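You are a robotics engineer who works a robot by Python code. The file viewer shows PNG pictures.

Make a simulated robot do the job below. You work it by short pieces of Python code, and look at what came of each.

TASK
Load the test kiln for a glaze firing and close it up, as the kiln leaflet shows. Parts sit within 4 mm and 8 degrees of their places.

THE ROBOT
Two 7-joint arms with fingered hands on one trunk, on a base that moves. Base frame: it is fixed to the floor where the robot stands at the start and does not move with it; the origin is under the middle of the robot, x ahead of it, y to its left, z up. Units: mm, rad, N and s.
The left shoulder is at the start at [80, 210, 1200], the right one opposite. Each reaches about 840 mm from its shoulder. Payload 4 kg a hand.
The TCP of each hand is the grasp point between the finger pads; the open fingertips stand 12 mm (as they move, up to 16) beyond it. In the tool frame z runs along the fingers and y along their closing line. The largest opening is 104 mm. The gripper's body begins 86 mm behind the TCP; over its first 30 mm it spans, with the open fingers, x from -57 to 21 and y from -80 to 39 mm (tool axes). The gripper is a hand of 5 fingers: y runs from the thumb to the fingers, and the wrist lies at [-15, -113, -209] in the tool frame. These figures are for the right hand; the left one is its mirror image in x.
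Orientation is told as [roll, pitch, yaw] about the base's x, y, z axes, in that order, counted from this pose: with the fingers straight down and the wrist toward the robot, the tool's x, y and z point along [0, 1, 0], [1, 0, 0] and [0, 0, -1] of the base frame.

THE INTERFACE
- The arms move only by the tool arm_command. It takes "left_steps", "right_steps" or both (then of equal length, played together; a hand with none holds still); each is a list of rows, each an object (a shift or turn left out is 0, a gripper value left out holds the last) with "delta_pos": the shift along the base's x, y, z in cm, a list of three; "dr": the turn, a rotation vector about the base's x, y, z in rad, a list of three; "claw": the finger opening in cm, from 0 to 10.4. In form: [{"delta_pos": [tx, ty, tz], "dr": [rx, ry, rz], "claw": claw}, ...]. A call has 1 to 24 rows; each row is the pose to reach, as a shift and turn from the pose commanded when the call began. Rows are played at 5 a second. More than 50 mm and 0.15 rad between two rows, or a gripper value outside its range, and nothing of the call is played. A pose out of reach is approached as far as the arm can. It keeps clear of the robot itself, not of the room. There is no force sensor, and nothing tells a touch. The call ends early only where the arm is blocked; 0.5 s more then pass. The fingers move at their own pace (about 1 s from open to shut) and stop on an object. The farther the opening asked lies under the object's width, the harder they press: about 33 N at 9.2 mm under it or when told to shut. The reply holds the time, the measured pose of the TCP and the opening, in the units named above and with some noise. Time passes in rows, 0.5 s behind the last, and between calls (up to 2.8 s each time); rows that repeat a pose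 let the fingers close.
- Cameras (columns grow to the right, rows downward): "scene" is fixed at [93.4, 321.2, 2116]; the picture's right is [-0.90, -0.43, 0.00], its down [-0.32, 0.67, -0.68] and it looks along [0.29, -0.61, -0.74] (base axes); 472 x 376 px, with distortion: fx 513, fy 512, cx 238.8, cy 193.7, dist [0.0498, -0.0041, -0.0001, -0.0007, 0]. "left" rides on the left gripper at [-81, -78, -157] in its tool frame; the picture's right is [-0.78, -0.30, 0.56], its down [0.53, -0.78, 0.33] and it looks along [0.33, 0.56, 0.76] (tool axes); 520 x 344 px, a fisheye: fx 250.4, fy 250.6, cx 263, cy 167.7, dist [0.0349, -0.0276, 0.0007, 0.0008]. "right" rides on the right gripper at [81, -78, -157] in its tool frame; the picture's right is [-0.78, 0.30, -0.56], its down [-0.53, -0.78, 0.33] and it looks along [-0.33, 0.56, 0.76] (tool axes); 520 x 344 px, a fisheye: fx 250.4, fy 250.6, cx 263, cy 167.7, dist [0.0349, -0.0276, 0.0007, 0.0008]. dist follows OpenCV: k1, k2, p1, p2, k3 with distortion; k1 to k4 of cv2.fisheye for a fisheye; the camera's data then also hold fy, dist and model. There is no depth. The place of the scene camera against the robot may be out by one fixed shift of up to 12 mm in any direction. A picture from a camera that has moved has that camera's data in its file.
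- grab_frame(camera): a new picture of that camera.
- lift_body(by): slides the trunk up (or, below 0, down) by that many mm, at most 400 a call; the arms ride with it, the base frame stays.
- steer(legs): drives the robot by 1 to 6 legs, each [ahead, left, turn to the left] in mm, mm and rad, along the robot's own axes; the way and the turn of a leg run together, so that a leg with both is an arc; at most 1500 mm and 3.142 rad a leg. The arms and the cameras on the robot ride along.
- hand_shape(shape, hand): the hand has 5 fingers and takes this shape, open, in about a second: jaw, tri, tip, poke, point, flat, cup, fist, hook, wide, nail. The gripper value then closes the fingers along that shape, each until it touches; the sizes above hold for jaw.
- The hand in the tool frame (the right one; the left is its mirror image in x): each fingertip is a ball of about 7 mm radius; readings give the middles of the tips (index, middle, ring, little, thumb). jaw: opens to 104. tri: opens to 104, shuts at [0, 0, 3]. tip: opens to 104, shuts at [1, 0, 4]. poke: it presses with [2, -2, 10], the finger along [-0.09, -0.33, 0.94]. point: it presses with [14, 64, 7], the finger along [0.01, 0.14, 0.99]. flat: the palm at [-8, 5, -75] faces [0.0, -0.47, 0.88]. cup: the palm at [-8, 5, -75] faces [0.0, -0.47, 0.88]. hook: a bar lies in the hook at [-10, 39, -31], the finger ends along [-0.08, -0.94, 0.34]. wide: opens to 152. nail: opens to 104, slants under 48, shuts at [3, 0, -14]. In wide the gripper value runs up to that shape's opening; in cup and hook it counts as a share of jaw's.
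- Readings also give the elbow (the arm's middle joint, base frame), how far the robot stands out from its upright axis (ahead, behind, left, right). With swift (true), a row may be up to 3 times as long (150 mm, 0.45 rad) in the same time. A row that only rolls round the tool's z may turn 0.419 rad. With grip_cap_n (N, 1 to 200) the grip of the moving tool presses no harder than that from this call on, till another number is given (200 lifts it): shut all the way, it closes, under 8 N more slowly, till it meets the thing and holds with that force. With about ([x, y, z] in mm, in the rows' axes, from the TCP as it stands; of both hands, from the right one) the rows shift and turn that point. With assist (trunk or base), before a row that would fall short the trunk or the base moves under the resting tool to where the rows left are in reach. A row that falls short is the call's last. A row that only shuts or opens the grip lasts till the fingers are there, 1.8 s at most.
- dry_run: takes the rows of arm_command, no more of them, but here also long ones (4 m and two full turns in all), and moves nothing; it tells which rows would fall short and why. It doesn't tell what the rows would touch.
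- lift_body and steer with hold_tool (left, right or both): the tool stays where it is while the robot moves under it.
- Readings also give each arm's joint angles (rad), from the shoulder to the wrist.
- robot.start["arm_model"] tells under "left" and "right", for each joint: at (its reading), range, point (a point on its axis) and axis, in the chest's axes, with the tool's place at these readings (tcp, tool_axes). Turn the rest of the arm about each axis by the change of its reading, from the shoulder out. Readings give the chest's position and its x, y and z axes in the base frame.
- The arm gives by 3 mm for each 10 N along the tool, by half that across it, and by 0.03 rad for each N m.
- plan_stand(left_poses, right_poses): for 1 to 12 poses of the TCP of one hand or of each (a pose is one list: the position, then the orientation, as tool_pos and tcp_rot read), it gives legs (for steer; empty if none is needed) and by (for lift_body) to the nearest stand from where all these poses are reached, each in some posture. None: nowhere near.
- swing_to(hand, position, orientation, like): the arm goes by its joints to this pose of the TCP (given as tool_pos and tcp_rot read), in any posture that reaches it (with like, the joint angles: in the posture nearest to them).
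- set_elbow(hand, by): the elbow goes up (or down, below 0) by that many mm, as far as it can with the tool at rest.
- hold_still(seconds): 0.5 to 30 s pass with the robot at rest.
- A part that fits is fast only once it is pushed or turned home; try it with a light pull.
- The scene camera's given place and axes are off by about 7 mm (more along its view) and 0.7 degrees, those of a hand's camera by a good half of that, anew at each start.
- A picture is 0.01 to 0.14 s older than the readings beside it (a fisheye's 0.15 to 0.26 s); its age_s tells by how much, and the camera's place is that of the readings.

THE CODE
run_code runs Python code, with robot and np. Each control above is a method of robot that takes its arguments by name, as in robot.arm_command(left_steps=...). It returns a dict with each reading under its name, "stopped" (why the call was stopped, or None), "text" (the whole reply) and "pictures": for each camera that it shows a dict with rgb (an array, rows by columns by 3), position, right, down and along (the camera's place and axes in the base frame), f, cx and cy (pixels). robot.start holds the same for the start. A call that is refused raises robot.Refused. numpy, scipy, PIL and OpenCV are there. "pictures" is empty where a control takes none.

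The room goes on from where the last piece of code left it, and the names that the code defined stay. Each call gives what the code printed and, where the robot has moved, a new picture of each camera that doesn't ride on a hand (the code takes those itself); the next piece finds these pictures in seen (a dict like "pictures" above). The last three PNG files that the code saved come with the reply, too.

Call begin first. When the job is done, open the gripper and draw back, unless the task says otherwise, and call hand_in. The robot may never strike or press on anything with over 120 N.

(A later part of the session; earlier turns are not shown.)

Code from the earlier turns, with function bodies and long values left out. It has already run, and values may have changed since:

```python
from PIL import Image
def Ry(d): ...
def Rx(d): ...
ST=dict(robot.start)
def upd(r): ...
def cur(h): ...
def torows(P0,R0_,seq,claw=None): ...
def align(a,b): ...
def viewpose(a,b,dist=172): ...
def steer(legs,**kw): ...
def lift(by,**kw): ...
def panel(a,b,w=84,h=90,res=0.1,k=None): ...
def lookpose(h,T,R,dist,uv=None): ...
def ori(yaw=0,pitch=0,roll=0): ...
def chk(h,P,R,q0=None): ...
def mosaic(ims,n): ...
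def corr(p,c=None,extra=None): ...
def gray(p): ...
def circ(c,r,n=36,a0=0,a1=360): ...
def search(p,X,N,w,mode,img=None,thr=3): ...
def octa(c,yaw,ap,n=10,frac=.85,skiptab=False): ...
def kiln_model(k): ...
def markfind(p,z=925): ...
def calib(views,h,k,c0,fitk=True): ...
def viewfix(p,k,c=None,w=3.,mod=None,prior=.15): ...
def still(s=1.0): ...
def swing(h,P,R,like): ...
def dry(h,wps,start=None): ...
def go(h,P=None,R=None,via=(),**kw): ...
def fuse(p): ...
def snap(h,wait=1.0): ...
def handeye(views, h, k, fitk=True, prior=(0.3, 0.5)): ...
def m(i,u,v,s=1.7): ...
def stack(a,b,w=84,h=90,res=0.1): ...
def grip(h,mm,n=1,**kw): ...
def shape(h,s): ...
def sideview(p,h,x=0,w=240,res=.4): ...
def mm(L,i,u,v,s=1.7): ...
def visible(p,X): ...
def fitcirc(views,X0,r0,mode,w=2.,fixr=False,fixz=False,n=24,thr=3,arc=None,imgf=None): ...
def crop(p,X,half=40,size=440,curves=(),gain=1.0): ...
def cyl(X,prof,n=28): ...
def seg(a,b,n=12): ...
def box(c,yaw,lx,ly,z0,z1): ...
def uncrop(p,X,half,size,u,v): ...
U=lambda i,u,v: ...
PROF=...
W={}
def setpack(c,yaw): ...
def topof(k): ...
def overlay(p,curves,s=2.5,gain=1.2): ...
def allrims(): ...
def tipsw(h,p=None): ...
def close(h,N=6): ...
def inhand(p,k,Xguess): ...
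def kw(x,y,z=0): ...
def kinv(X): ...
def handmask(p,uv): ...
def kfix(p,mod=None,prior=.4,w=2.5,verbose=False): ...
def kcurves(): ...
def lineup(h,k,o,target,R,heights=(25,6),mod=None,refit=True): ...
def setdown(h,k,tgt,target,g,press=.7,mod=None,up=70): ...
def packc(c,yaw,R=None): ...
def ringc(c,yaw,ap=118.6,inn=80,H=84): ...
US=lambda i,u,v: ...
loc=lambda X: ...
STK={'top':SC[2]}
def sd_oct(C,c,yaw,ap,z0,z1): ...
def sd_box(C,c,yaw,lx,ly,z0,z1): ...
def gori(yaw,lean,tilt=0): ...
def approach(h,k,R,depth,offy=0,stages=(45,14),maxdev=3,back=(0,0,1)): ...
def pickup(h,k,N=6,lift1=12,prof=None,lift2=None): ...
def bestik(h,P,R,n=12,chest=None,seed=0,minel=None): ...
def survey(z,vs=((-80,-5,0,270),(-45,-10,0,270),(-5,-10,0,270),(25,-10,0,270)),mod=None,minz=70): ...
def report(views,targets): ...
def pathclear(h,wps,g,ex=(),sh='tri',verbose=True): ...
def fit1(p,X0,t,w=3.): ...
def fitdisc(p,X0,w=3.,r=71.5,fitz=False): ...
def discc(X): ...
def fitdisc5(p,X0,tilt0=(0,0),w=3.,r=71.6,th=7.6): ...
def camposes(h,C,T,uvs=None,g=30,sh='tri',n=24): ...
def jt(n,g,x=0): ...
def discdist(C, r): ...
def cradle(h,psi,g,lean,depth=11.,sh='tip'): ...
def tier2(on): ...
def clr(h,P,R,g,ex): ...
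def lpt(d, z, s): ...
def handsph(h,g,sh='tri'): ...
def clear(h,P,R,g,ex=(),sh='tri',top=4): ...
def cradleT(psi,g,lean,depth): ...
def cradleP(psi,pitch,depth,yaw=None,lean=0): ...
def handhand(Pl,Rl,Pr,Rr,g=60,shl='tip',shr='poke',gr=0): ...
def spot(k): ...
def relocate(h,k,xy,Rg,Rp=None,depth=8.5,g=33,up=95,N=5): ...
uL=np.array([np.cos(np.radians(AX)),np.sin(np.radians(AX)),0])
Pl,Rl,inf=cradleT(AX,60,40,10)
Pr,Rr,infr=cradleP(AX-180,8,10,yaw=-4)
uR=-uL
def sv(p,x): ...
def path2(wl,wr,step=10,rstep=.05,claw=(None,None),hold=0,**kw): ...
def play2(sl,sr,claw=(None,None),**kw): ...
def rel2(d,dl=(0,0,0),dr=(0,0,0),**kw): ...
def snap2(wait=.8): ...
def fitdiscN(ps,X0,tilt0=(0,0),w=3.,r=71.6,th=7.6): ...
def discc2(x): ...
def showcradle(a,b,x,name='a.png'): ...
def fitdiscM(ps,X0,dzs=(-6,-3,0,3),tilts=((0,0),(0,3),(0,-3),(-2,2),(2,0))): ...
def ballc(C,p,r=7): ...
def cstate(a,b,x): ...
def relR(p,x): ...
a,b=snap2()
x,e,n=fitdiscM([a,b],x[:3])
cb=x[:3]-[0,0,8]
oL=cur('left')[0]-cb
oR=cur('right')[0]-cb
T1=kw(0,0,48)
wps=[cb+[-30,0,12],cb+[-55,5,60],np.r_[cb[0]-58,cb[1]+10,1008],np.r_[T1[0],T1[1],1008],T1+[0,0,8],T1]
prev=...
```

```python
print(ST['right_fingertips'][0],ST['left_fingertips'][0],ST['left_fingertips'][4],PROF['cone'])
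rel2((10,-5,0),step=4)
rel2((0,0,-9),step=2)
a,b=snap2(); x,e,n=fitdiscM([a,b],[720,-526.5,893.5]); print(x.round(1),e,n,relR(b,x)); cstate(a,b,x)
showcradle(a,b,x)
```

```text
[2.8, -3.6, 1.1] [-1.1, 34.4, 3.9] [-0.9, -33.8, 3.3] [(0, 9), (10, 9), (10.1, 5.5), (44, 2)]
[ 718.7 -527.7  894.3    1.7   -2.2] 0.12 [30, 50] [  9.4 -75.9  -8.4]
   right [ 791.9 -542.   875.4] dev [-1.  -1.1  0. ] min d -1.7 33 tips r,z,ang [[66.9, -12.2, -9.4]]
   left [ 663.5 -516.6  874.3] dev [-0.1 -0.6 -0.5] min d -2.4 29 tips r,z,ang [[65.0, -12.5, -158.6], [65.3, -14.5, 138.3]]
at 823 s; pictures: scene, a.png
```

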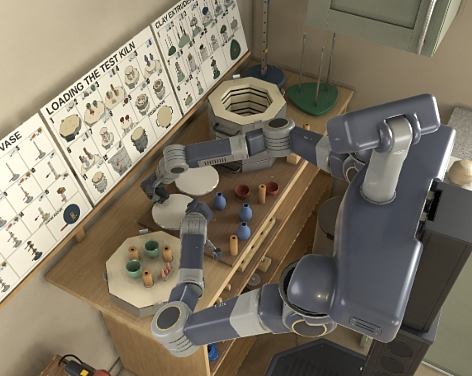

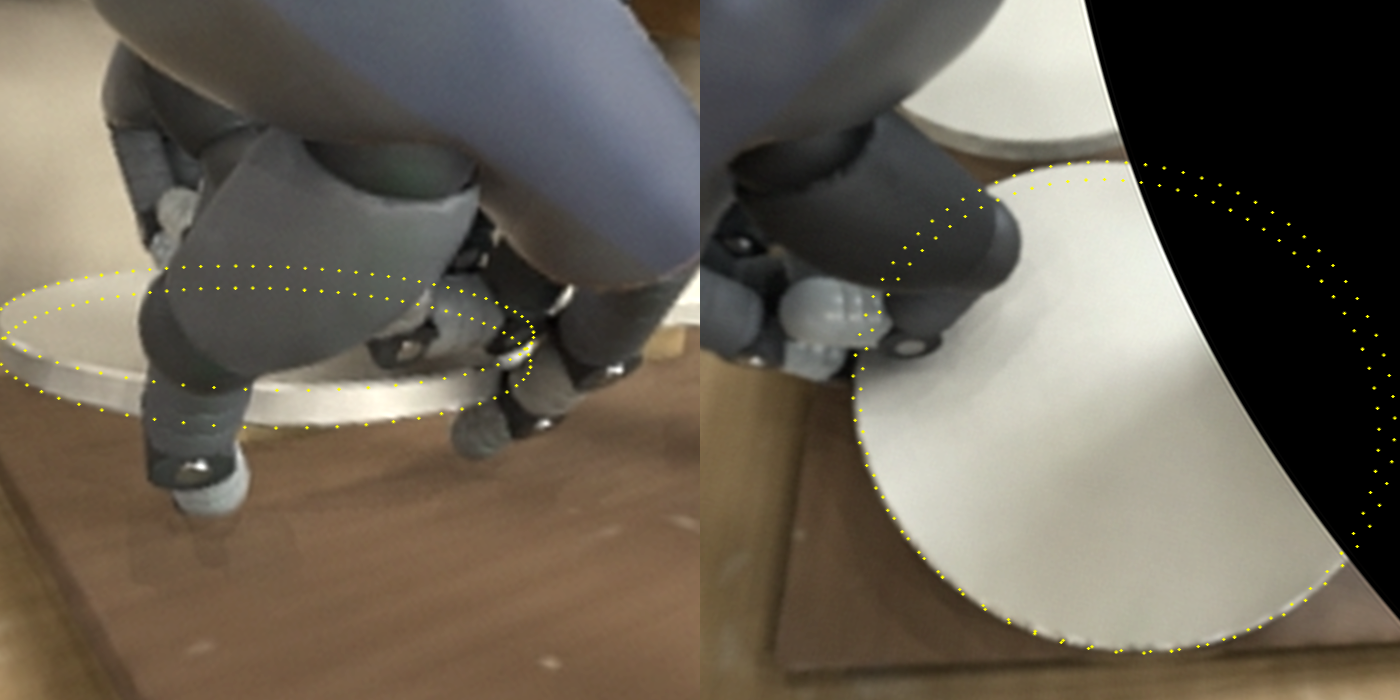

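```python
print(ST['right_fingertips'][0],ST['left_fingertips'][0],ST['left_fingertips'][4])
rel2((0,0,0),dl=uL*3+[0,0,1],dr=uR*7,step=1.5)
a,b=snap2(); x,e,n=fitdiscM([a,b],[719,-527.5,893.0]); print(x.round(1),e,n,relR(b,x)); cstate(a,b,x)
print(ST['right_fingertips'][0],ST['left_fingertips'][0],ST['left_fingertips'][4])
still(4)
print(ST['right_fingertips'][0],ST['left_fingertips'][0],ST['left_fingertips'][4])
showcradle(a,b,x)
```

```text
[3.5, -6.7, 0.0] [-1.1, 34.4, 3.9] [-0.9, -33.8, 3.3]
[ 720.9 -525.8  893.1   -0.    -0.5] 0.08 [35, 51] [ 10.3 -79.2  -5.1]
   right [ 797.8 -541.3  877.1] dev [-2.   0.8  1.7] min d 2.6 33 tips r,z,ang [[73.3, -9.9, -9.6]]
   left [ 661.6 -514.7  876.2] dev [1.  0.8 0.4] min d -1.5 3 tips r,z,ang [[68.6, -11.8, -158.3], [69.8, -11.3, 137.9]]
[2.9, -4.5, 1.9] [-0.7, 36.7, 4.1] [-0.7, -36.4, 3.0]
[2.1, 0.5, 2.7] [-0.7, 36.7, 4.1] [-0.7, -36.4, 3.0]
at 830 s; pictures: scene, a.png
```

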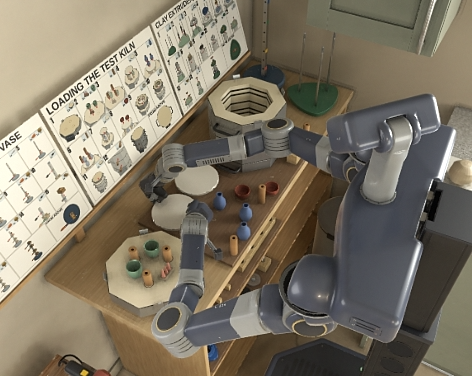

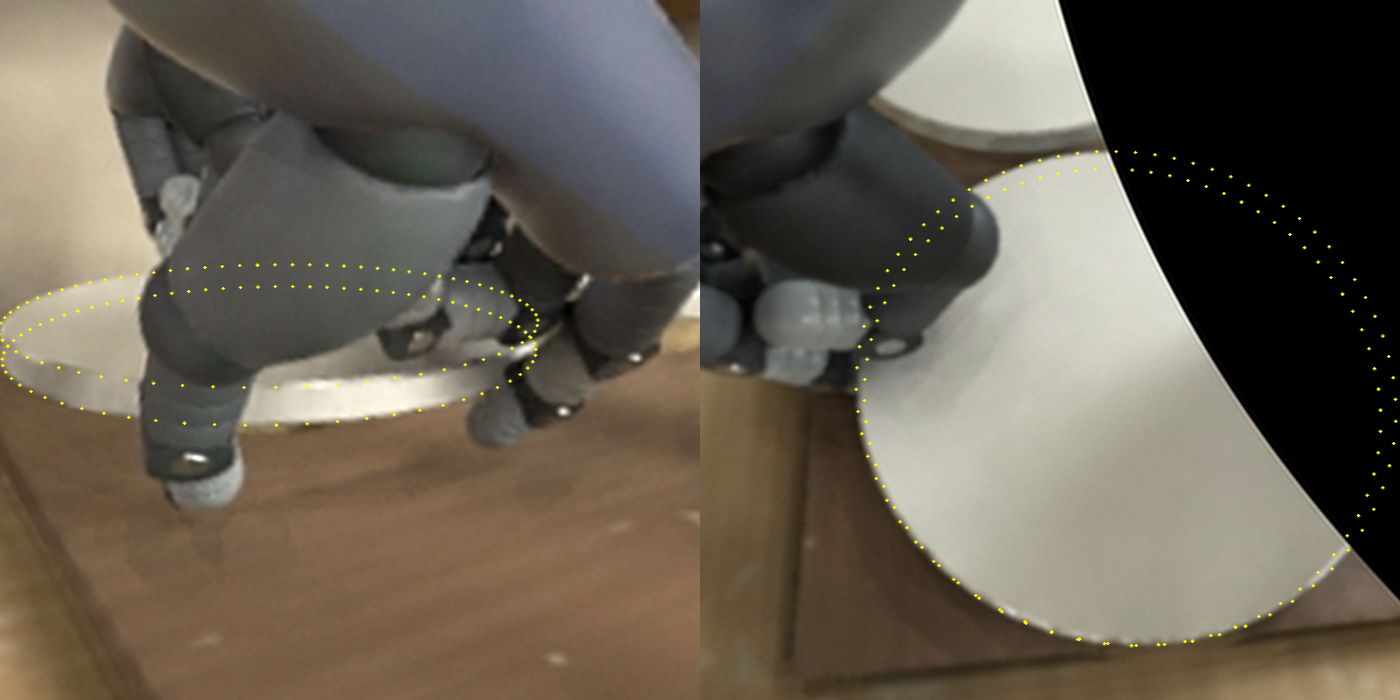

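```python
rel2((0,0,0),dr=[-4.1,-15,0],step=5)
rel2((0,0,0),dl=-uL*1.5,dr=[-5.4,2.1,0],step=1.5)
a,b=snap2(); x,e,n=fitdiscM([a,b],[720,-526,893.0]); print(x.round(1),e,n,relR(b,x)); cstate(a,b,x)
print(ST['right_fingertips'][0],ST['left_fingertips'][0],ST['left_fingertips'][4])
rel2((0,0,9),step=2)
a,b=snap2(); x,e,n=fitdiscM([a,b],[720,-526,902.0]); print(x.round(1),e,n,relR(b,x)); cstate(a,b,x)
print(ST['right_fingertips'][0],ST['left_fingertips'][0],ST['left_fingertips'][4])
still(10)
a,b=snap2(); x,e,n=fitdiscM([a,b],x[:3]); print(x.round(1),e,n,relR(b,x)); cstate(a,b,x)
print(ST['right_fingertips'][0],ST['left_fingertips'][0],ST['left_fingertips'][4])
showcradle(a,b,x)
```

```text
[ 721.3 -526.2  892.1   -0.5   -0.1] 0.08 [35, 57] [ 23.7 -69.8  -6.1]
   right [ 787.8 -554.3  876.2] dev [-2.5  0.7  0.9] min d -2.8 6 tips r,z,ang [[72.6, -11.3, -21.6]]
   left [ 662.1 -515.   875.4] dev [-0.   0.8 -0.4] min d -1.8 3 tips r,z,ang [[68.3, -12.3, -158.4], [69.9, -11.7, 137.3]]
[1.3, 1.3, 2.9] [-0.7, 36.7, 4.1] [-1.1, -36.9, 3.6]
[ 720.8 -526.   900.5   -1.1   -0. ] 0.13 [30, 57] [ 24.4 -71.   -6.2]
   right [ 788.5 -555.   884.5] dev [-1.8  0.   0.1] min d -1.5 6 tips r,z,ang [[73.9, -11.7, -21.7]]
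   left [ 662.4 -515.3  884.8] dev [0.3 0.4 0. ] min d -3.3 3 tips r,z,ang [[67.6, -11.6, -157.9], [70.0, -10.6, 137.1]]
[1.3, 1.3, 2.9] [-0.7, 36.7, 4.1] [-1.8, -37.2, 3.3]
[ 720.8 -526.4  898.8   -0.7    1.7] 0.13 [29, 56] [ 24.  -70.7  -4.6]
   right [ 788.4 -554.9  884.4] dev [-1.9  0.1  0. ] min d -3.1 4 tips r,z,ang [[75.1, -9.0, -20.5]]
   left [ 662.5 -515.3  884.8] dev [0.4 0.4 0. ] min d -3.2 3 tips r,z,ang [[67.0, -11.6, -157.9], [69.7, -10.6, 136.7]]
[2.1, 2.7, 4.0] [-0.7, 36.7, 4.1] [-1.8, -37.2, 3.3]
at 846 s; pictures: scene, a.png
```

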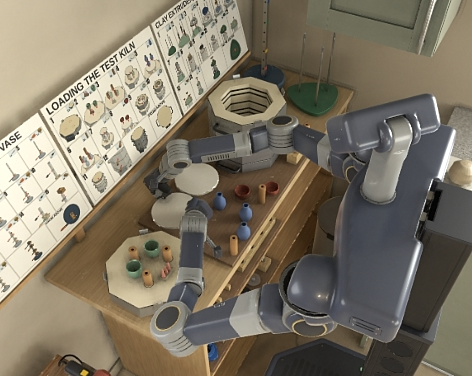

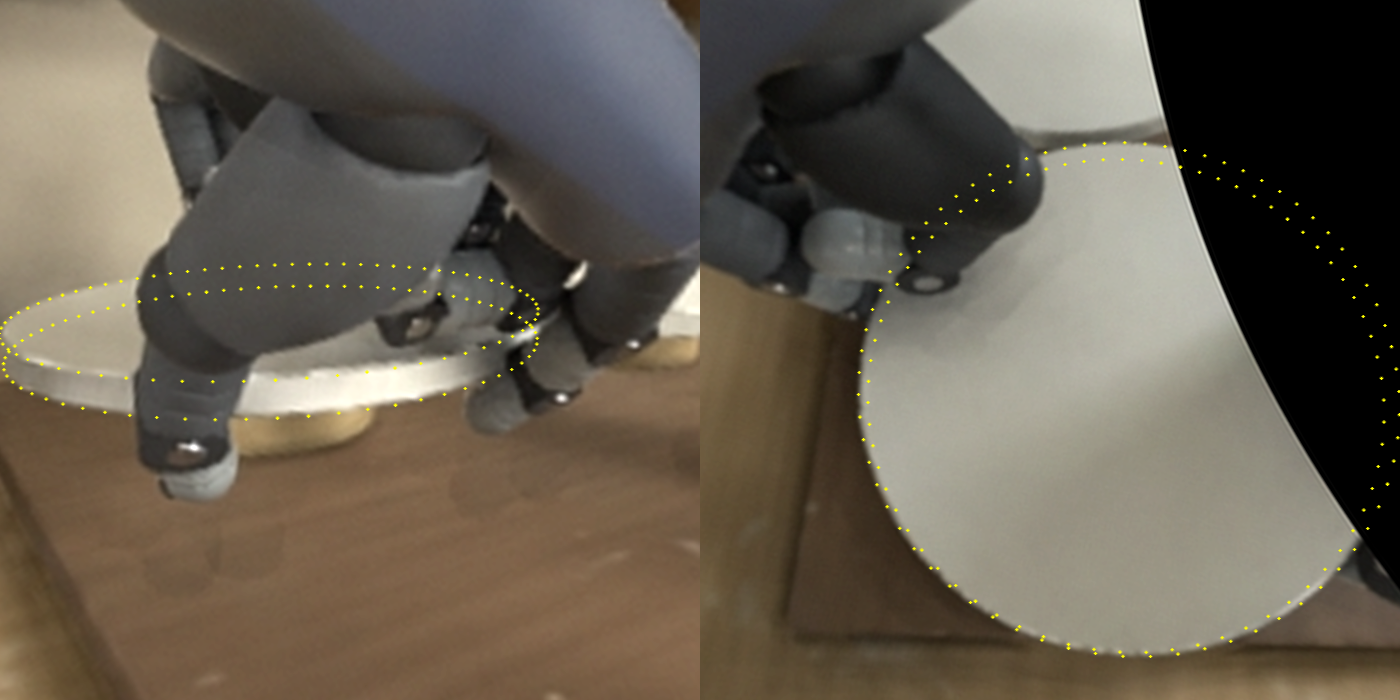

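```python
def tipsnow(): print(ST['time'] if 'time' in ST else '',ST['right_fingertips'][0],ST['left_fingertips'][0],ST['left_fingertips'][4],ST['left_finger_gap'],ST['right_finger_gap'])
r=upd(robot.arm_command(right_steps=[{'delta_pos':[0,0,0]}],grip_cap_n=9)); print(r['text'][:1500])
for i in range(8):
    still(1.5); tipsnow()
a,b=snap2(); x,e,n=fitdiscM([a,b],x[:3]); print(x.round(1),e,n,relR(b,x)); cstate(a,b,x)
showcradle(a,b,x)
```

```text
t: 846.2
left_tool_pos: [662.4, -515.0, 885.2]
left_tcp_rot: [0.697, -0.004, -1.743]
left_finger_gap: 58.0
left_shape: tip
left_fingertips: [[-0.7, 36.7, 4.1], [8.2, -3.3, -48.0], [25.0, -7.1, -57.5], [36.1, -8.1, -62.3], [-1.8, -37.2, 3.3]]
left_joint angles: [0.316, 1.129, -1.63, 1.388, 1.031, -0.529, -0.808]
left_elbow: [440.1, -105.4, 1085.2]
right_tool_pos: [789.0, -554.4, 883.9]
right_tcp_rot: [-0.001, 0.141, -0.066]
right_finger_gap: 0.1
right_shape: poke
right_fingertips: [[2.1, 2.7, 4.0], [-9.5, -4.6, -47.3], [-25.3, -6.8, -54.4], [-36.8, -8.4, -62.0], [5.8, -3.1, -40.7]]
right_joint angles: [0.325, 1.304, -1.477, 0.89, 0.969, -1.077, 0.731]
right_elbow: [457.8, -741.8, 1133.0]
right joints allow a turn about the tool's z of: [1.047, -1.047]
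trunk travel left (down, up): [-591.0, 249.0]
robot x, y, heading: [110.5, -420.8, -0.0]
stands out: [731.0, 270.0, 377.0, 391.0]
chest position: [114.6, -420.7, 1214.8]
chest axes: [[1.0, 0.0015, -0.0038], [-0.0015, 1.0, 0.0004], [0.0038, -0.0004, 1.0]]
 [2.1, 2.7, 4.0] [-0.7, 36.7, 4.1] [-1.8, -37.2, 3.3] 58.0 0.1
 [2.1, 2.7, 4.0] [-0.7, 36.7, 4.1] [-1.8, -37.2, 3.3] 58.0 0.1
 [2.1, 2.7, 4.0] [-0.7, 36.7, 4.1] [-1.8, -37.2, 3.3] 58.0 0.1
 [2.1, 2.7, 4.0] [-0.7, 36.7, 4.1] [-1.8, -37.2, 3.3] 58.0 0.1
 [2.1, 2.7, 4.0] [-0.7, 36.7, 4.1] [-1.8, -37.2, 3.3] 58.0 0.1
 [2.1, 2.7, 4.0] [-0.7, 36.7, 4.1] [-1.8, -37.2, 3.3] 58.0 0.1
 [2.1, 2.7, 4.0] [-0.7, 36.7, 4.1] [-1.8, -37.2, 3.3] 58.0 0.1
 [2.1, 2.7, 4.0] [-0.7, 36.7, 4.1] [-1.8, -37.2, 3.3] 58.0 0.1
[ 720.5 -526.3  898.9   -0.8    1.6] 0.11 [30, 57] [ 24.  -71.1  -4.7]
   right [ 788.5 -554.9  884.4] dev [-1.8  0.1  0. ] min d -2.7 4 tips r,z,ang [[75.6, -9.2, -20.5]]
   left [ 662.4 -515.3  884.8] dev [0.3 0.4 0. ] min d -3.4 3 tips r,z,ang [[66.8, -11.7, -157.7], [69.4, -10.7, 136.6]]
at 859 s; pictures: scene, a.png
```

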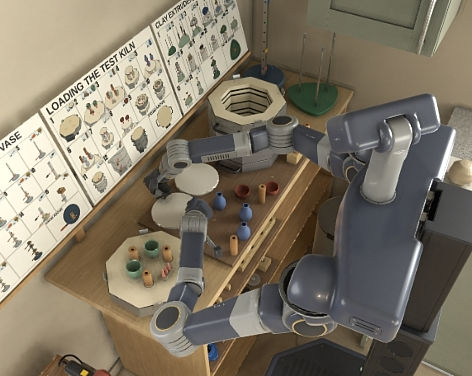

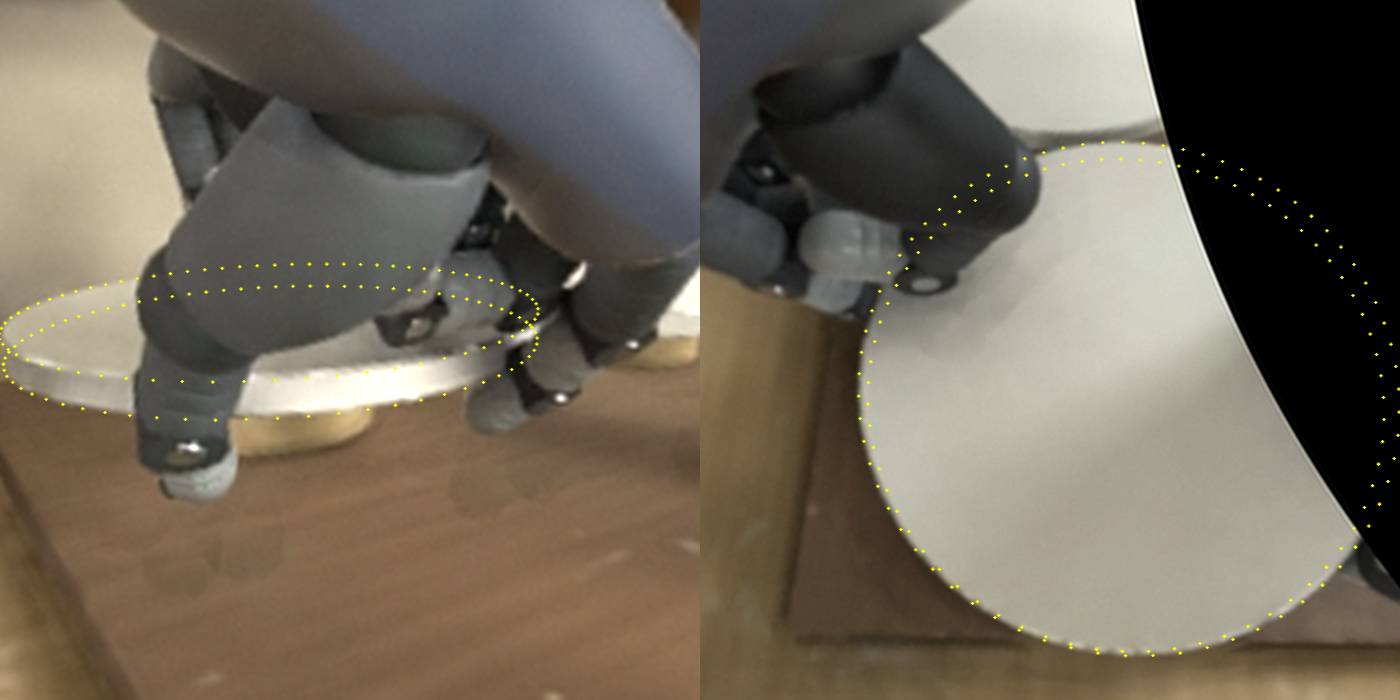

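```python
r=upd(robot.arm_command(right_steps=[{'delta_pos':[0,0,0]}],grip_cap_n=6))
uR2=np.array([np.cos(np.radians(-21)),np.sin(np.radians(-21)),0])
rel2((0,0,0),dr=-uR2*3,step=1)
for i in range(3):
    still(3); tipsnow()
    a,b=snap2(.5); x,e,n=fitdiscM([a,b],x[:3]); print(x.round(1),e,n,relR(b,x)); cstate(a,b,x)
showcradle(a,b,x)
```

```text
[1.3, 2.7, 3.5] [-0.7, 36.7, 4.1] [-1.9, -38.2, 2.6] 57.5 0.1
[ 718.6 -526.3  899.6   -1.1    1.5] 0.13 [29, 56] [ 23.9 -70.4  -4.5]
   right [ 786.  -554.8  885.4] dev [-1.5 -0.9  1.1] min d -3.3 4 tips r,z,ang [[75.1, -8.7, -21.1]]
   left [ 661.9 -515.3  885.3] dev [-0.3  0.5  0.5] min d -4.2 3 tips r,z,ang [[65.6, -11.8, -157.5], [69.6, -10.0, 135.3]]
 [1.3, 2.7, 3.5] [-0.7, 36.7, 4.1] [-1.9, -38.2, 2.6] 57.5 0.1
[ 718.6 -526.3  899.7   -1.1    1.5] 0.13 [30, 56] [ 23.9 -70.4  -4.5]
   right [ 786.  -554.8  885.4] dev [-1.5 -0.9  1.1] min d -3.3 4 tips r,z,ang [[75.1, -8.7, -21.1]]
   left [ 661.9 -515.3  885.3] dev [-0.3  0.5  0.5] min d -4.1 3 tips r,z,ang [[65.6, -11.9, -157.5], [69.6, -10.0, 135.3]]
 [1.3, 2.7, 3.5] [-0.7, 36.7, 4.1] [-1.9, -38.2, 2.6] 57.5 0.1
[ 718.8 -526.3  899.6   -1.1    1.6] 0.13 [29, 56] [ 23.9 -70.2  -4.5]
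   right [ 786.  -554.7  885.4] dev [-1.5 -0.8  1. ] min d -3.5 4 tips r,z,ang [[75.0, -8.6, -21.1]]
   left [ 661.9 -515.2  885.3] dev [-0.3  0.5  0.5] min d -4.1 3 tips r,z,ang [[65.7, -11.9, -157.5], [69.7, -10.0, 135.4]]
at 871 s; pictures: scene, a.png
```

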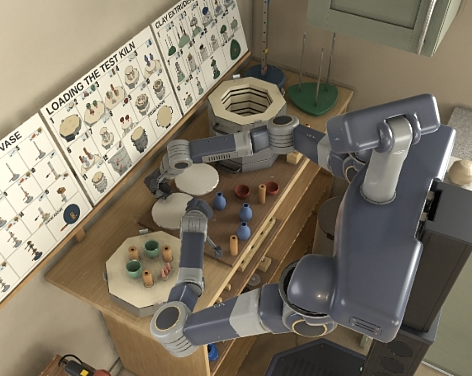

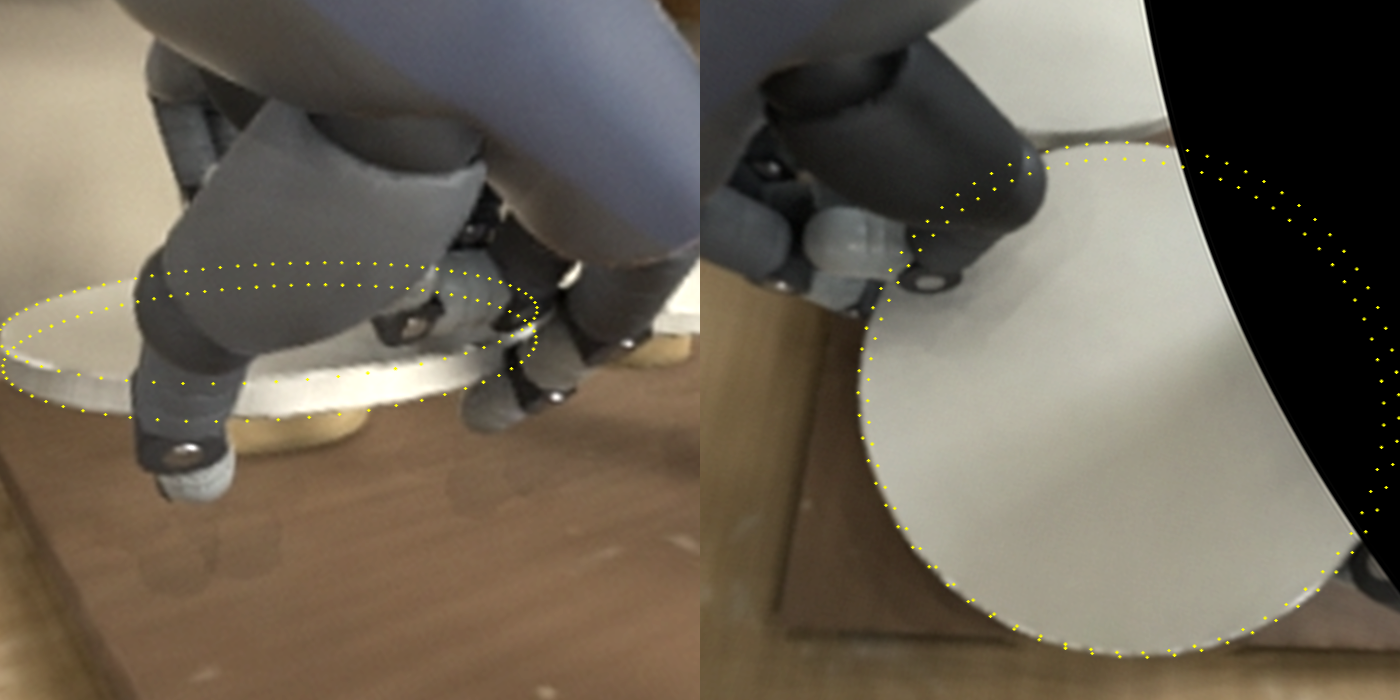

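```python
rel2((0,0,-5),step=2)
rel2((0,0,-3.5),dr=-uR2*1.6+[0,0,-.7],step=1.2)
a,b=snap2(); x,e,n=fitdiscM([a,b],[718,-526,893]); print(x.round(1),e,n,relR(b,x)); cstate(a,b,x); tipsnow()
rel2((0,0,9),step=2)
for i in range(3):
    still(3); tipsnow()
    a,b=snap2(.5); x,e,n=fitdiscM([a,b],[718,-526,902]); print(x.round(1),e,n,relR(b,x)); cstate(a,b,x)
showcradle(a,b,x)
```

```text
[ 717.1 -526.   893.5    0.3    0.6] 0.12 [35, 56] [ 22.6 -70.7  -6.3]
   right [ 784.6 -553.2  877.6] dev [-1.4  0.2  2.4] min d -2.7 5 tips r,z,ang [[75.4, -11.1, -20.0]]
   left [ 661.1 -515.9  876.9] dev [-1.  -0.2  0.6] min d -3.3 4 tips r,z,ang [[64.3, -11.4, -156.9], [66.3, -13.5, 138.4]]
 [1.8, 3.5, 3.6] [0.7, 35.2, 3.7] [-2.4, -34.7, 3.1] 55.9 0.1
 [2.4, 3.9, 4.0] [-0.6, 35.5, 3.5] [-2.4, -34.7, 3.1] 55.9 0.1
[ 717.1 -526.2  901.     0.2    1.7] 0.1 [33, 56] [ 22.9 -70.1  -6.2]
   right [ 784.1 -553.5  885.1] dev [-1.9 -0.2  1. ] min d -3.5 5 tips r,z,ang [[75.3, -10.2, -19.6]]
   left [ 662.1 -515.7  885. ] dev [-0.   0.1 -0.3] min d -3.5 4 tips r,z,ang [[64.0, -12.5, -157.2], [65.6, -13.6, 137.2]]
 [2.4, 3.9, 4.0] [-0.6, 35.5, 3.5] [-2.4, -34.7, 3.1] 55.9 0.1
[ 717.2 -526.2  901.     0.2    1.7] 0.08 [33, 57] [ 22.9 -70.1  -6.2]
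   right [ 784.1 -553.5  885.1] dev [-1.9 -0.2  1. ] min d -3.5 5 tips r,z,ang [[75.3, -10.1, -19.6]]
   left [ 662.1 -515.7  885. ] dev [-0.   0.1 -0.3] min d -3.5 4 tips r,z,ang [[64.0, -12.6, -157.2], [65.6, -13.6, 137.2]]
 [2.4, 3.9, 4.0] [-0.6, 35.5, 3.5] [-2.4, -34.7, 3.1] 55.9 0.1
[ 717.1 -526.2  901.     0.2    1.7] 0.11 [33, 56] [ 22.9 -70.1  -6.2]
   right [ 784.1 -553.5  885.1] dev [-1.9 -0.2  1. ] min d -3.5 5 tips r,z,ang [[75.3, -10.2, -19.6]]
   left [ 662.1 -515.7  885. ] dev [-0.   0.1 -0.3] min d -3.5 4 tips r,z,ang [[64.0, -12.6, -157.2], [65.6, -13.6, 137.2]]
at 886 s; pictures: scene, a.png
```

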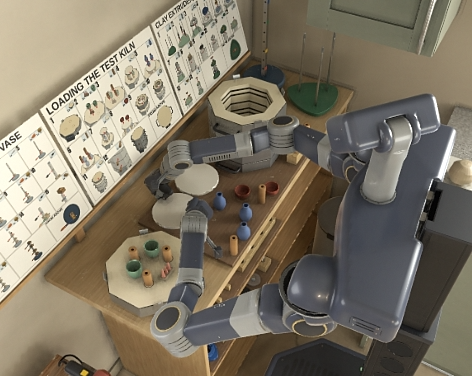

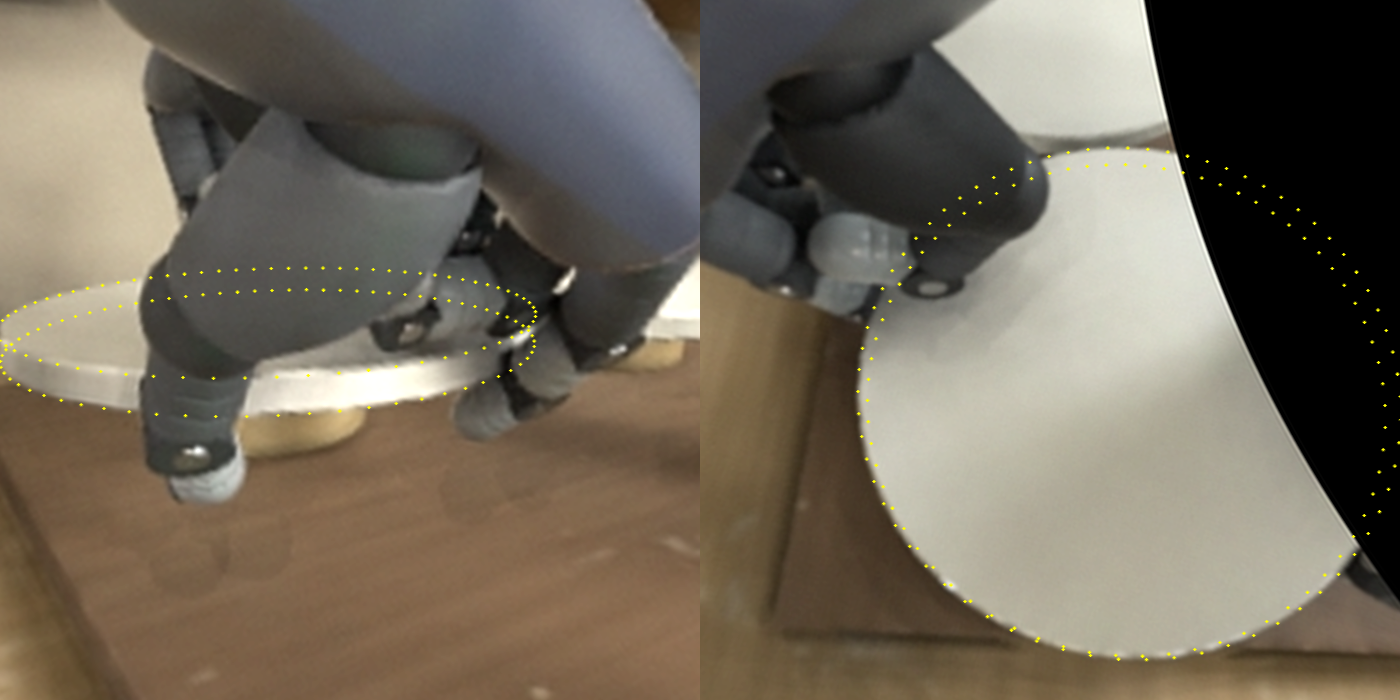

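```python
rel2((0,0,0),dr=[0,0,3.5],step=1.2)
a,b=snap2(); x,e,n=fitdiscM([a,b],x[:3]+[0,0,1.7]); print(x.round(1),e,n,relR(b,x)); cstate(a,b,x); tipsnow()
cb=x[:3]-[0,0,8]; oL=cur('left')[0]-cb; oR=cur('right')[0]-cb; print(oL,oR)
wps=[cb+[-30,0,10],cb+[-60,5,60],np.r_[cb[0]-62,cb[1]+20,1003],np.r_[T1[0],T1[1],1003],T1+[0,0,8],T1]
pathclear('left',[(w+oL,Rl) for w in wps],56,('shelf1',),'tip'); pathclear('right',[(w+oR,Rr) for w in wps],0,('shelf1',),'poke')
print(clear('left',T1+oL,Rl,56,('shelf1',),'tip'),clear('right',T1+oR,Rr,0,('shelf1',),'poke'))
print(robot.dry_run(left_steps=torows(*cur('left'),[(w+oL,Rl) for w in wps]),right_steps=torows(*cur('right'),[(w+oR,Rr) for w in wps]))['text'][:400])
def carry(w,step=5):
    d=np.array(w)+oL-cur('left')[0]; P0=[cur(h)[0].copy() for h in ('left','right')]; n=max(2,int(np.ceil(np.linalg.norm(d)/step))+2)
    v=np.ones(n); v[0]=v[-1]=.33; 
    if n>3: v[1]=v[-2]=.67
    s=np.cumsum(v)/v.sum()
    return play2([(P0[0]+d*k,cur('left')[1]) for k in s],[(P0[1]+d*k,cur('right')[1]) for k in s])
def chk2(w,img=False):
    global a,b,x
    a,b=snap2(); x,e,n=fitdiscM([a,b],np.array(w)+[0,0,8],dzs=(-4,-2,0,2)); print(x.round(1),e,n,relR(b,x)); cstate(a,b,x); tipsnow()
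    if img: showcradle(a,b,x)
carry(wps[0]); chk2(wps[0],True)
```

```text
[ 717.  -526.   902.4    0.3   -0.4] 0.12 [35, 57] [ 22.8 -70.3  -4.3]
   right [ 784.4 -553.4  888.3] dev [-1.6 -0.1  0.7] min d -3.2 5 tips r,z,ang [[75.1, -10.8, -19.7]]
   left [ 661.9 -515.7  884.9] dev [-0.3  0.1 -0.4] min d -3.7 4 tips r,z,ang [[64.8, -11.9, -157.3], [66.1, -13.4, 137.9]]
 [2.4, 3.9, 4.0] [-0.6, 35.5, 3.5] [-2.4, -34.7, 3.1] 55.8 0.1
[-54.89  10.27  -9.05] [ 68.99 -27.34  -6.7 ]
hand (4.7, 'cone0', array([ 609., -294.,  958.])) arm (27, 'parts', array([ 647., -516.,  890.])) jmargin 0.67 q [ 1.11  1.18 -1.61  1.84  1.54 -0.78 -1.41]
hand (10.5, 'postE', array([ 733., -332.,  969.])) arm (26, 'leaflet', array([ 771., -553.,  893.])) jmargin 0.6 q [-0.18  1.45 -1.43  0.78  0.95 -1.32  1.07]
[(4.7, 'cone0'), (6.9, 'postB'), (17.6, 'cone2'), (17.9, 'postC')] [(10.5, 'postE'), (23.5, 'cup2'), (31.1, 'kiln'), (38.1, 'ledge')]
every row is in reach
left fingertips at the last pose, as now bent (base frame): [[605.0, -329.0, 956.0], [587.0, -286.0, 1002.0], [594.0, -284.0, 1019.0], [598.0, -284.0, 1031.0], [616.0, -260.0, 956.0]]
right fingertips at the last pose, as now bent (base frame): [[733.0, -330.0, 957.0], [733.0, -341.0, 1009.0], [730.0, -357.0, 1017.0], [729.0, -369.0, 1024.0], [734.0, -326.0, 1002.0]]
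[ 686.9 -526.9  912.3   -0.4    0.4] 0.15 [34, 56] [ 22.9 -70.5  -4.2]
   right [ 754.5 -554.4  898.5] dev [-1.5 -1.   0.8] min d -3.3 4 tips r,z,ang [[75.5, -10.0, -19.5]]
   left [ 631.2 -516.2  894.6] dev [-0.9 -0.5 -0.7] min d -3.0 4 tips r,z,ang [[64.4, -13.1, -159.4], [66.7, -13.7, 137.7]]
 [2.4, 3.9, 4.0] [-0.9, 33.8, 3.1] [-2.4, -34.7, 3.1] 55.4 0.1
at 890 s; pictures: scene, a.png
```

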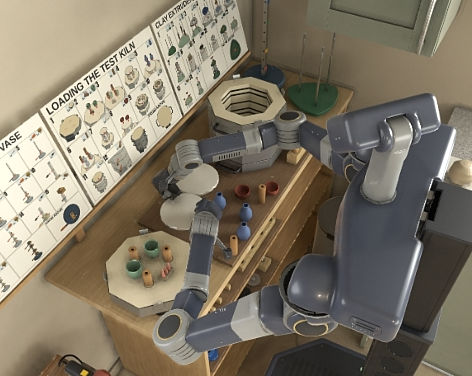

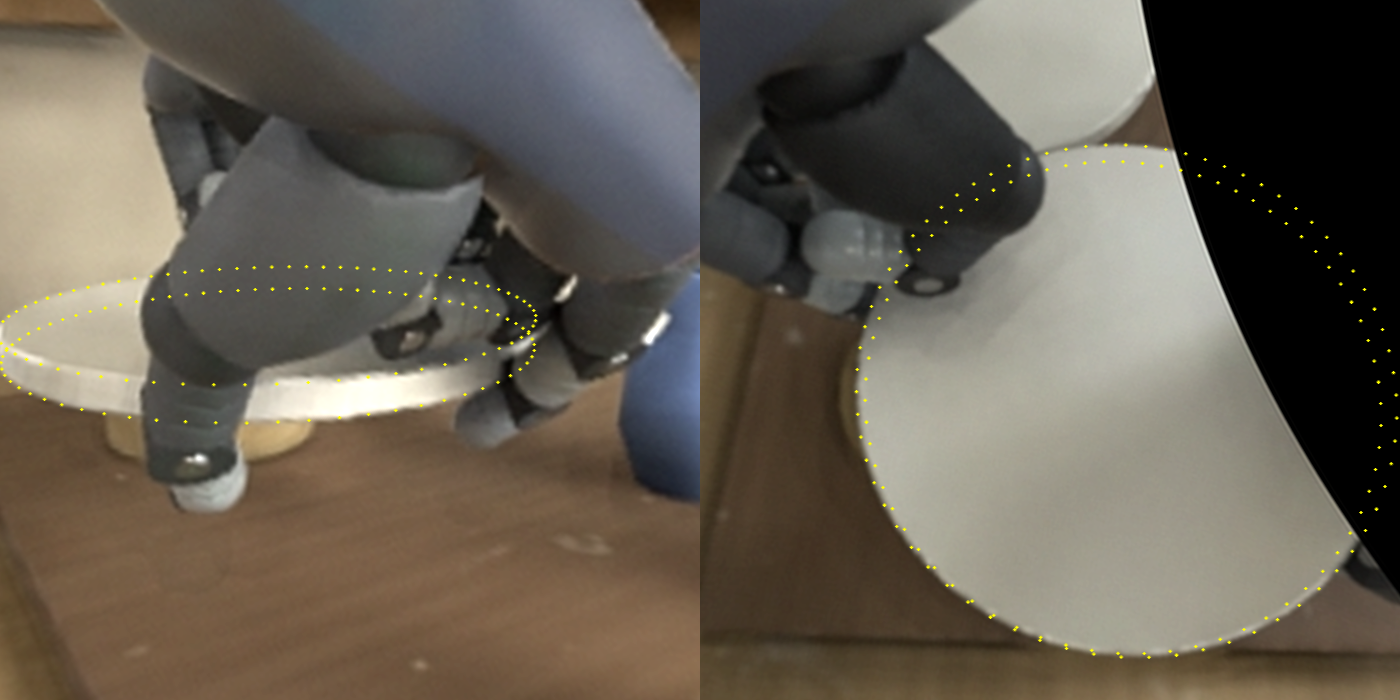

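```python
carry(wps[1]); chk2(wps[1])
assert abs(relR(b,x)[2]+4.2)<2.2
carry(wps[2]); chk2(wps[2],True)
```

```text
[ 657.2 -521.7  963.2    0.2    0.5] 0.12 [17, 53] [ 22.5 -70.5  -5. ]
   right [ 724.6 -548.9  948.5] dev [-1.4 -0.5  0.8] min d -3.2 5 tips r,z,ang [[75.3, -10.5, -19.4]]
   left [ 601.3 -511.   946.3] dev [-0.8 -0.2  1. ] min d -3.0 4 tips r,z,ang [[64.5, -12.2, -159.3], [66.8, -13.5, 137.8]]
 [2.4, 3.9, 4.0] [-0.9, 33.8, 3.1] [-2.4, -34.7, 3.1] 55.3 0.1
[ 655.9 -504.7 1012.2    0.1    1.4] 0.11 [21, 54] [ 23.7 -70.2  -4.7]
   right [ 723.  -532.9  997.7] dev [-1.   0.5  1.4] min d -3.7 4 tips r,z,ang [[75.6, -9.2, -20.2]]
   left [ 600.  -495.6  994.1] dev [-0.1  0.1  0.2] min d -2.6 5 tips r,z,ang [[64.9, -14.5, -155.6], [65.7, -14.3, 136.7]]
 [2.4, 3.9, 4.0] [-0.1, 35.9, 4.1] [-1.0, -36.8, 2.9] 59.3 0.1
at 898 s; pictures: scene, a.png
```

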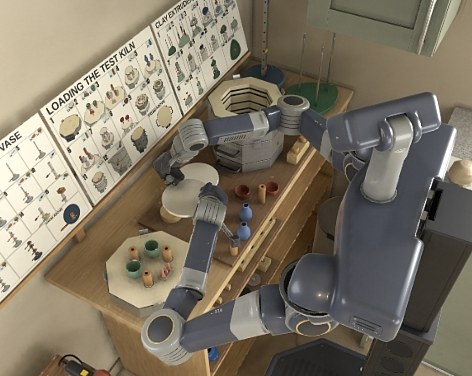

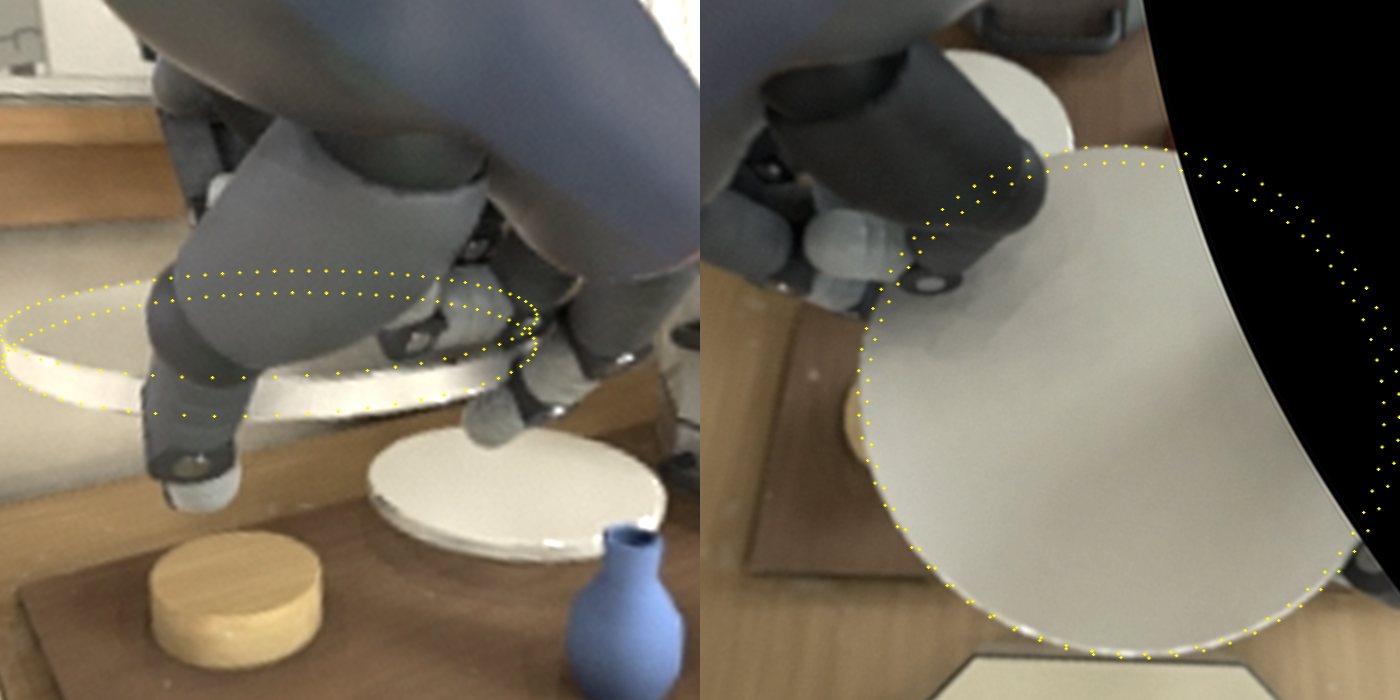

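```python
mid=(wps[2]+wps[3])/2
carry(mid,6); chk2(mid)
assert abs(relR(b,x)[2]+4.2)<2.2
carry(wps[3],6); chk2(wps[3])
Image.fromarray(np.hstack([crop(corr(a),x[:3]+uL*30+[0,0,-30],100,700,[discc2(x)]+list(allrims()),1.2),crop(corr(b),x[:3]+[0,0,-20],130,700,[discc2(x)]+list(kcurves()),1.2)])).save('a.png')
```

```text
[ 659.9 -403.4 1011.7    0.3    1.1] 0.1 [35, 57] [ 23.3 -70.3  -5. ]
   right [ 727.1 -431.2  997. ] dev [-1.5  1.3  0.7] min d -3.4 4 tips r,z,ang [[75.6, -9.8, -20.0]]
   left [ 604.7 -393.8  994.5] dev [0.  1.2 0.5] min d -3.2 5 tips r,z,ang [[64.0, -13.6, -156.2], [65.2, -13.9, 136.3]]
 [2.4, 3.9, 4.0] [-0.4, 35.5, 4.3] [-1.2, -36.4, 3.4] 56.8 0.1
[ 664.  -301.9 1011.7    0.5    1.1] 0.11 [35, 48] [ 23.7 -70.4  -4.6]
   right [ 731.4 -330.2  997.3] dev [-1.7  1.6  1. ] min d -3.4 4 tips r,z,ang [[75.9, -9.3, -20.3]]
   left [ 608.9 -292.8  994. ] dev [-0.3  1.3  0.1] min d -3.3 5 tips r,z,ang [[64.0, -13.1, -155.3], [65.0, -14.5, 135.7]]
 [2.4, 3.9, 4.0] [0.6, 35.7, 3.9] [-0.9, -37.4, 3.7] 59.5 0.1
at 908 s; pictures: scene, a.png
```

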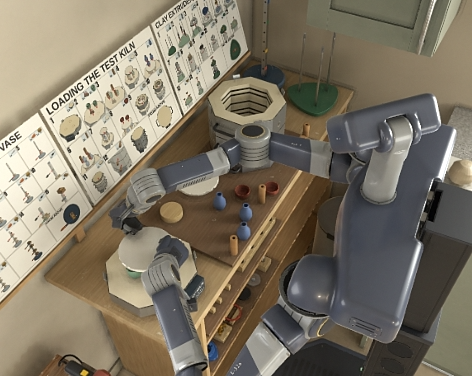

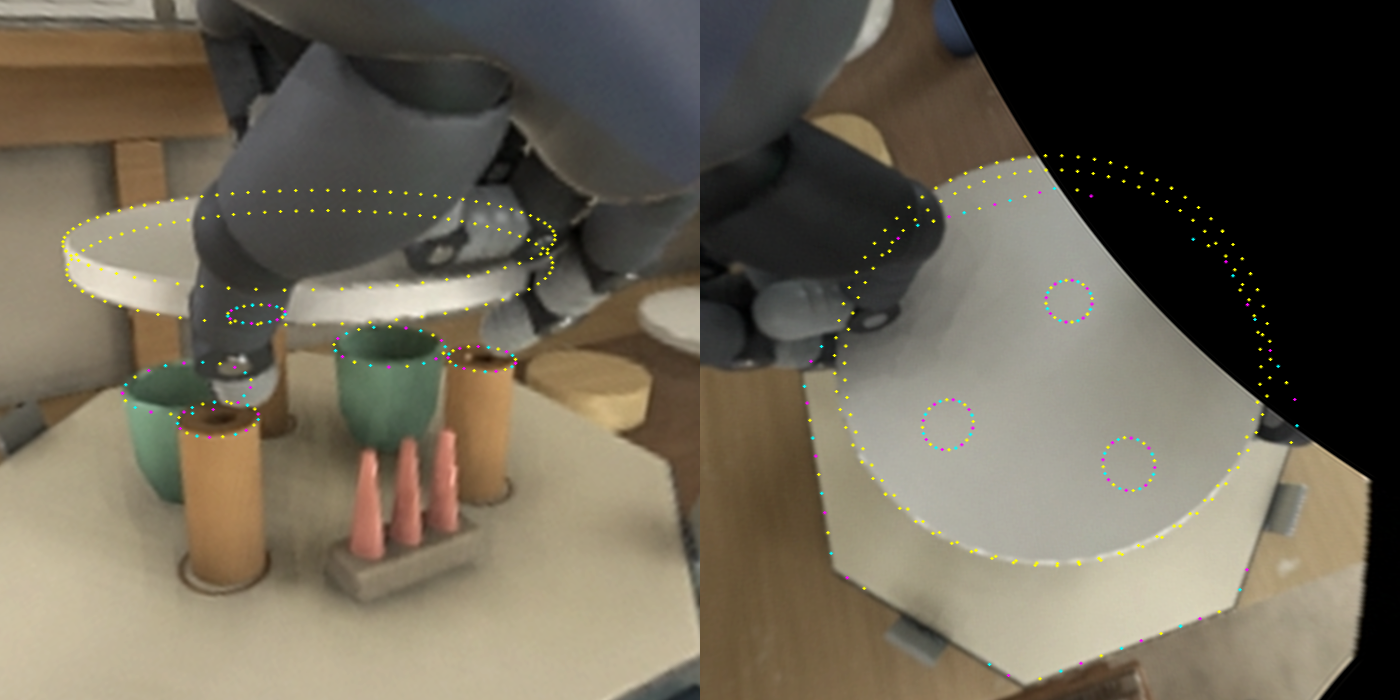

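```python
def kdisc(w,img=True,zt=48):
    global a,b,x,ak,bk
    a,b=snap2(); ak,bk=kfix(a,verbose=True),kfix(b,verbose=True)
    x,e,n=fitdiscM([ak,bk],np.array(w)+[0,0,8],dzs=(-4,-2,0,2)); off=x[:3]-kw(0,0,zt+8)
    x0=fitdiscN([a,b],x[:3],x[3:])[0]
    print('off',off.round(1),'tilt',x[3:].round(1),e,n,'unfixed off',(x0[:3]-kw(0,0,zt+8)).round(1),relR(bk,x)); cstate(ak,bk,x); tipsnow()
    for h,p,ii in (('left',ak,(0,4)),('right',bk,(0,))):
        for t in tipsw(h,p)[list(ii)]:
            ds=sorted((round(float(np.hypot(*(t-W[k][0])[:2]))-7-{'postS':11,'postT':11,'cone':3,'cup':21,'vase':11}.get(W[k][1],0),1),k) for k in W if W[k][0][2]>kw(0,0,zt-80)[2] and W[k][0][2]>915 and W[k][1]!='shelf')
            print('    ',h,ds[:2])
    if img: Image.fromarray(np.hstack([crop(corr(ak),x[:3]+uL*30+[0,0,-25],95,700,[discc2(x),np.vstack(allrims())],1.2),crop(corr(bk),x[:3]+[0,0,-20],130,700,[discc2(x),kcurves()],1.2)])).save('a.png')
    return off
off=kdisc(wps[3],False)
w=wps[3]-[off[0],off[1],0]; carry(w,2); w=w-[0,0,off[2]-14]; carry(w,3)
off=kdisc(T1+[0,0,14])
```

```text
kfix (array([-0.35, -0.04, -0.35]), 71, 0.11)
  kfix (array([-0.21, -0.14,  0.15]), 23, 0.09)
off [-0.3  2.4 36.1] tilt [0.2 1.3] 0.12 [35, 51] unfixed off [-0.1  2.5 36.2] [ 23.8 -70.4  -4.4]
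   right [ 731.2 -330.3  997.5] dev [-1.9  1.4  1.2] min d -3.5 4 tips r,z,ang [[75.9, -9.0, -20.2]]
   left [ 608.6 -292.9  993.7] dev [-0.7  1.3 -0.3] min d -3.1 5 tips r,z,ang [[64.0, -13.7, -155.4], [65.1, -14.7, 135.6]]
 [2.4, 3.9, 4.0] [0.6, 35.7, 3.9] [-0.9, -37.4, 3.7] 59.5 0.1
     left [(4.6, 'cone0'), (18.2, 'cone1')]
     left [(6.9, 'postB'), (21.0, 'cone2')]
     right [(9.8, 'postE'), (26.8, 'cup2')]
  kfix (array([-0.4 , -0.29,  0.09]), 58, 0.1)
  kfix (array([ 0.17, -0.42,  0.05]), 23, 0.09)
off [ 0.3  0.1 15. ] tilt [-0.2  1.7] 0.12 [35, 54] unfixed off [ 0.1  0.5 15. ] [ 23.9 -69.9  -4.4]
   right [ 731.3 -333.   976.4] dev [-2.1  1.2  2.3] min d -3.9 4 tips r,z,ang [[75.6, -8.6, -20.5]]
   left [ 609.4 -295.1  972.4] dev [-0.1  1.5  0.6] min d -3.0 5 tips r,z,ang [[63.5, -14.3, -155.5], [65.1, -14.9, 135.2]]
 [2.4, 3.9, 4.0] [0.6, 35.7, 3.9] [-0.9, -37.4, 3.7] 59.5 0.1
     left [(6.4, 'cone0'), (16.5, 'postC')]
     left [(6.1, 'postB'), (19.0, 'cone2')]
     right [(12.0, 'postE'), (26.1, 'cup2')]
at 913 s; pictures: scene, a.png
```

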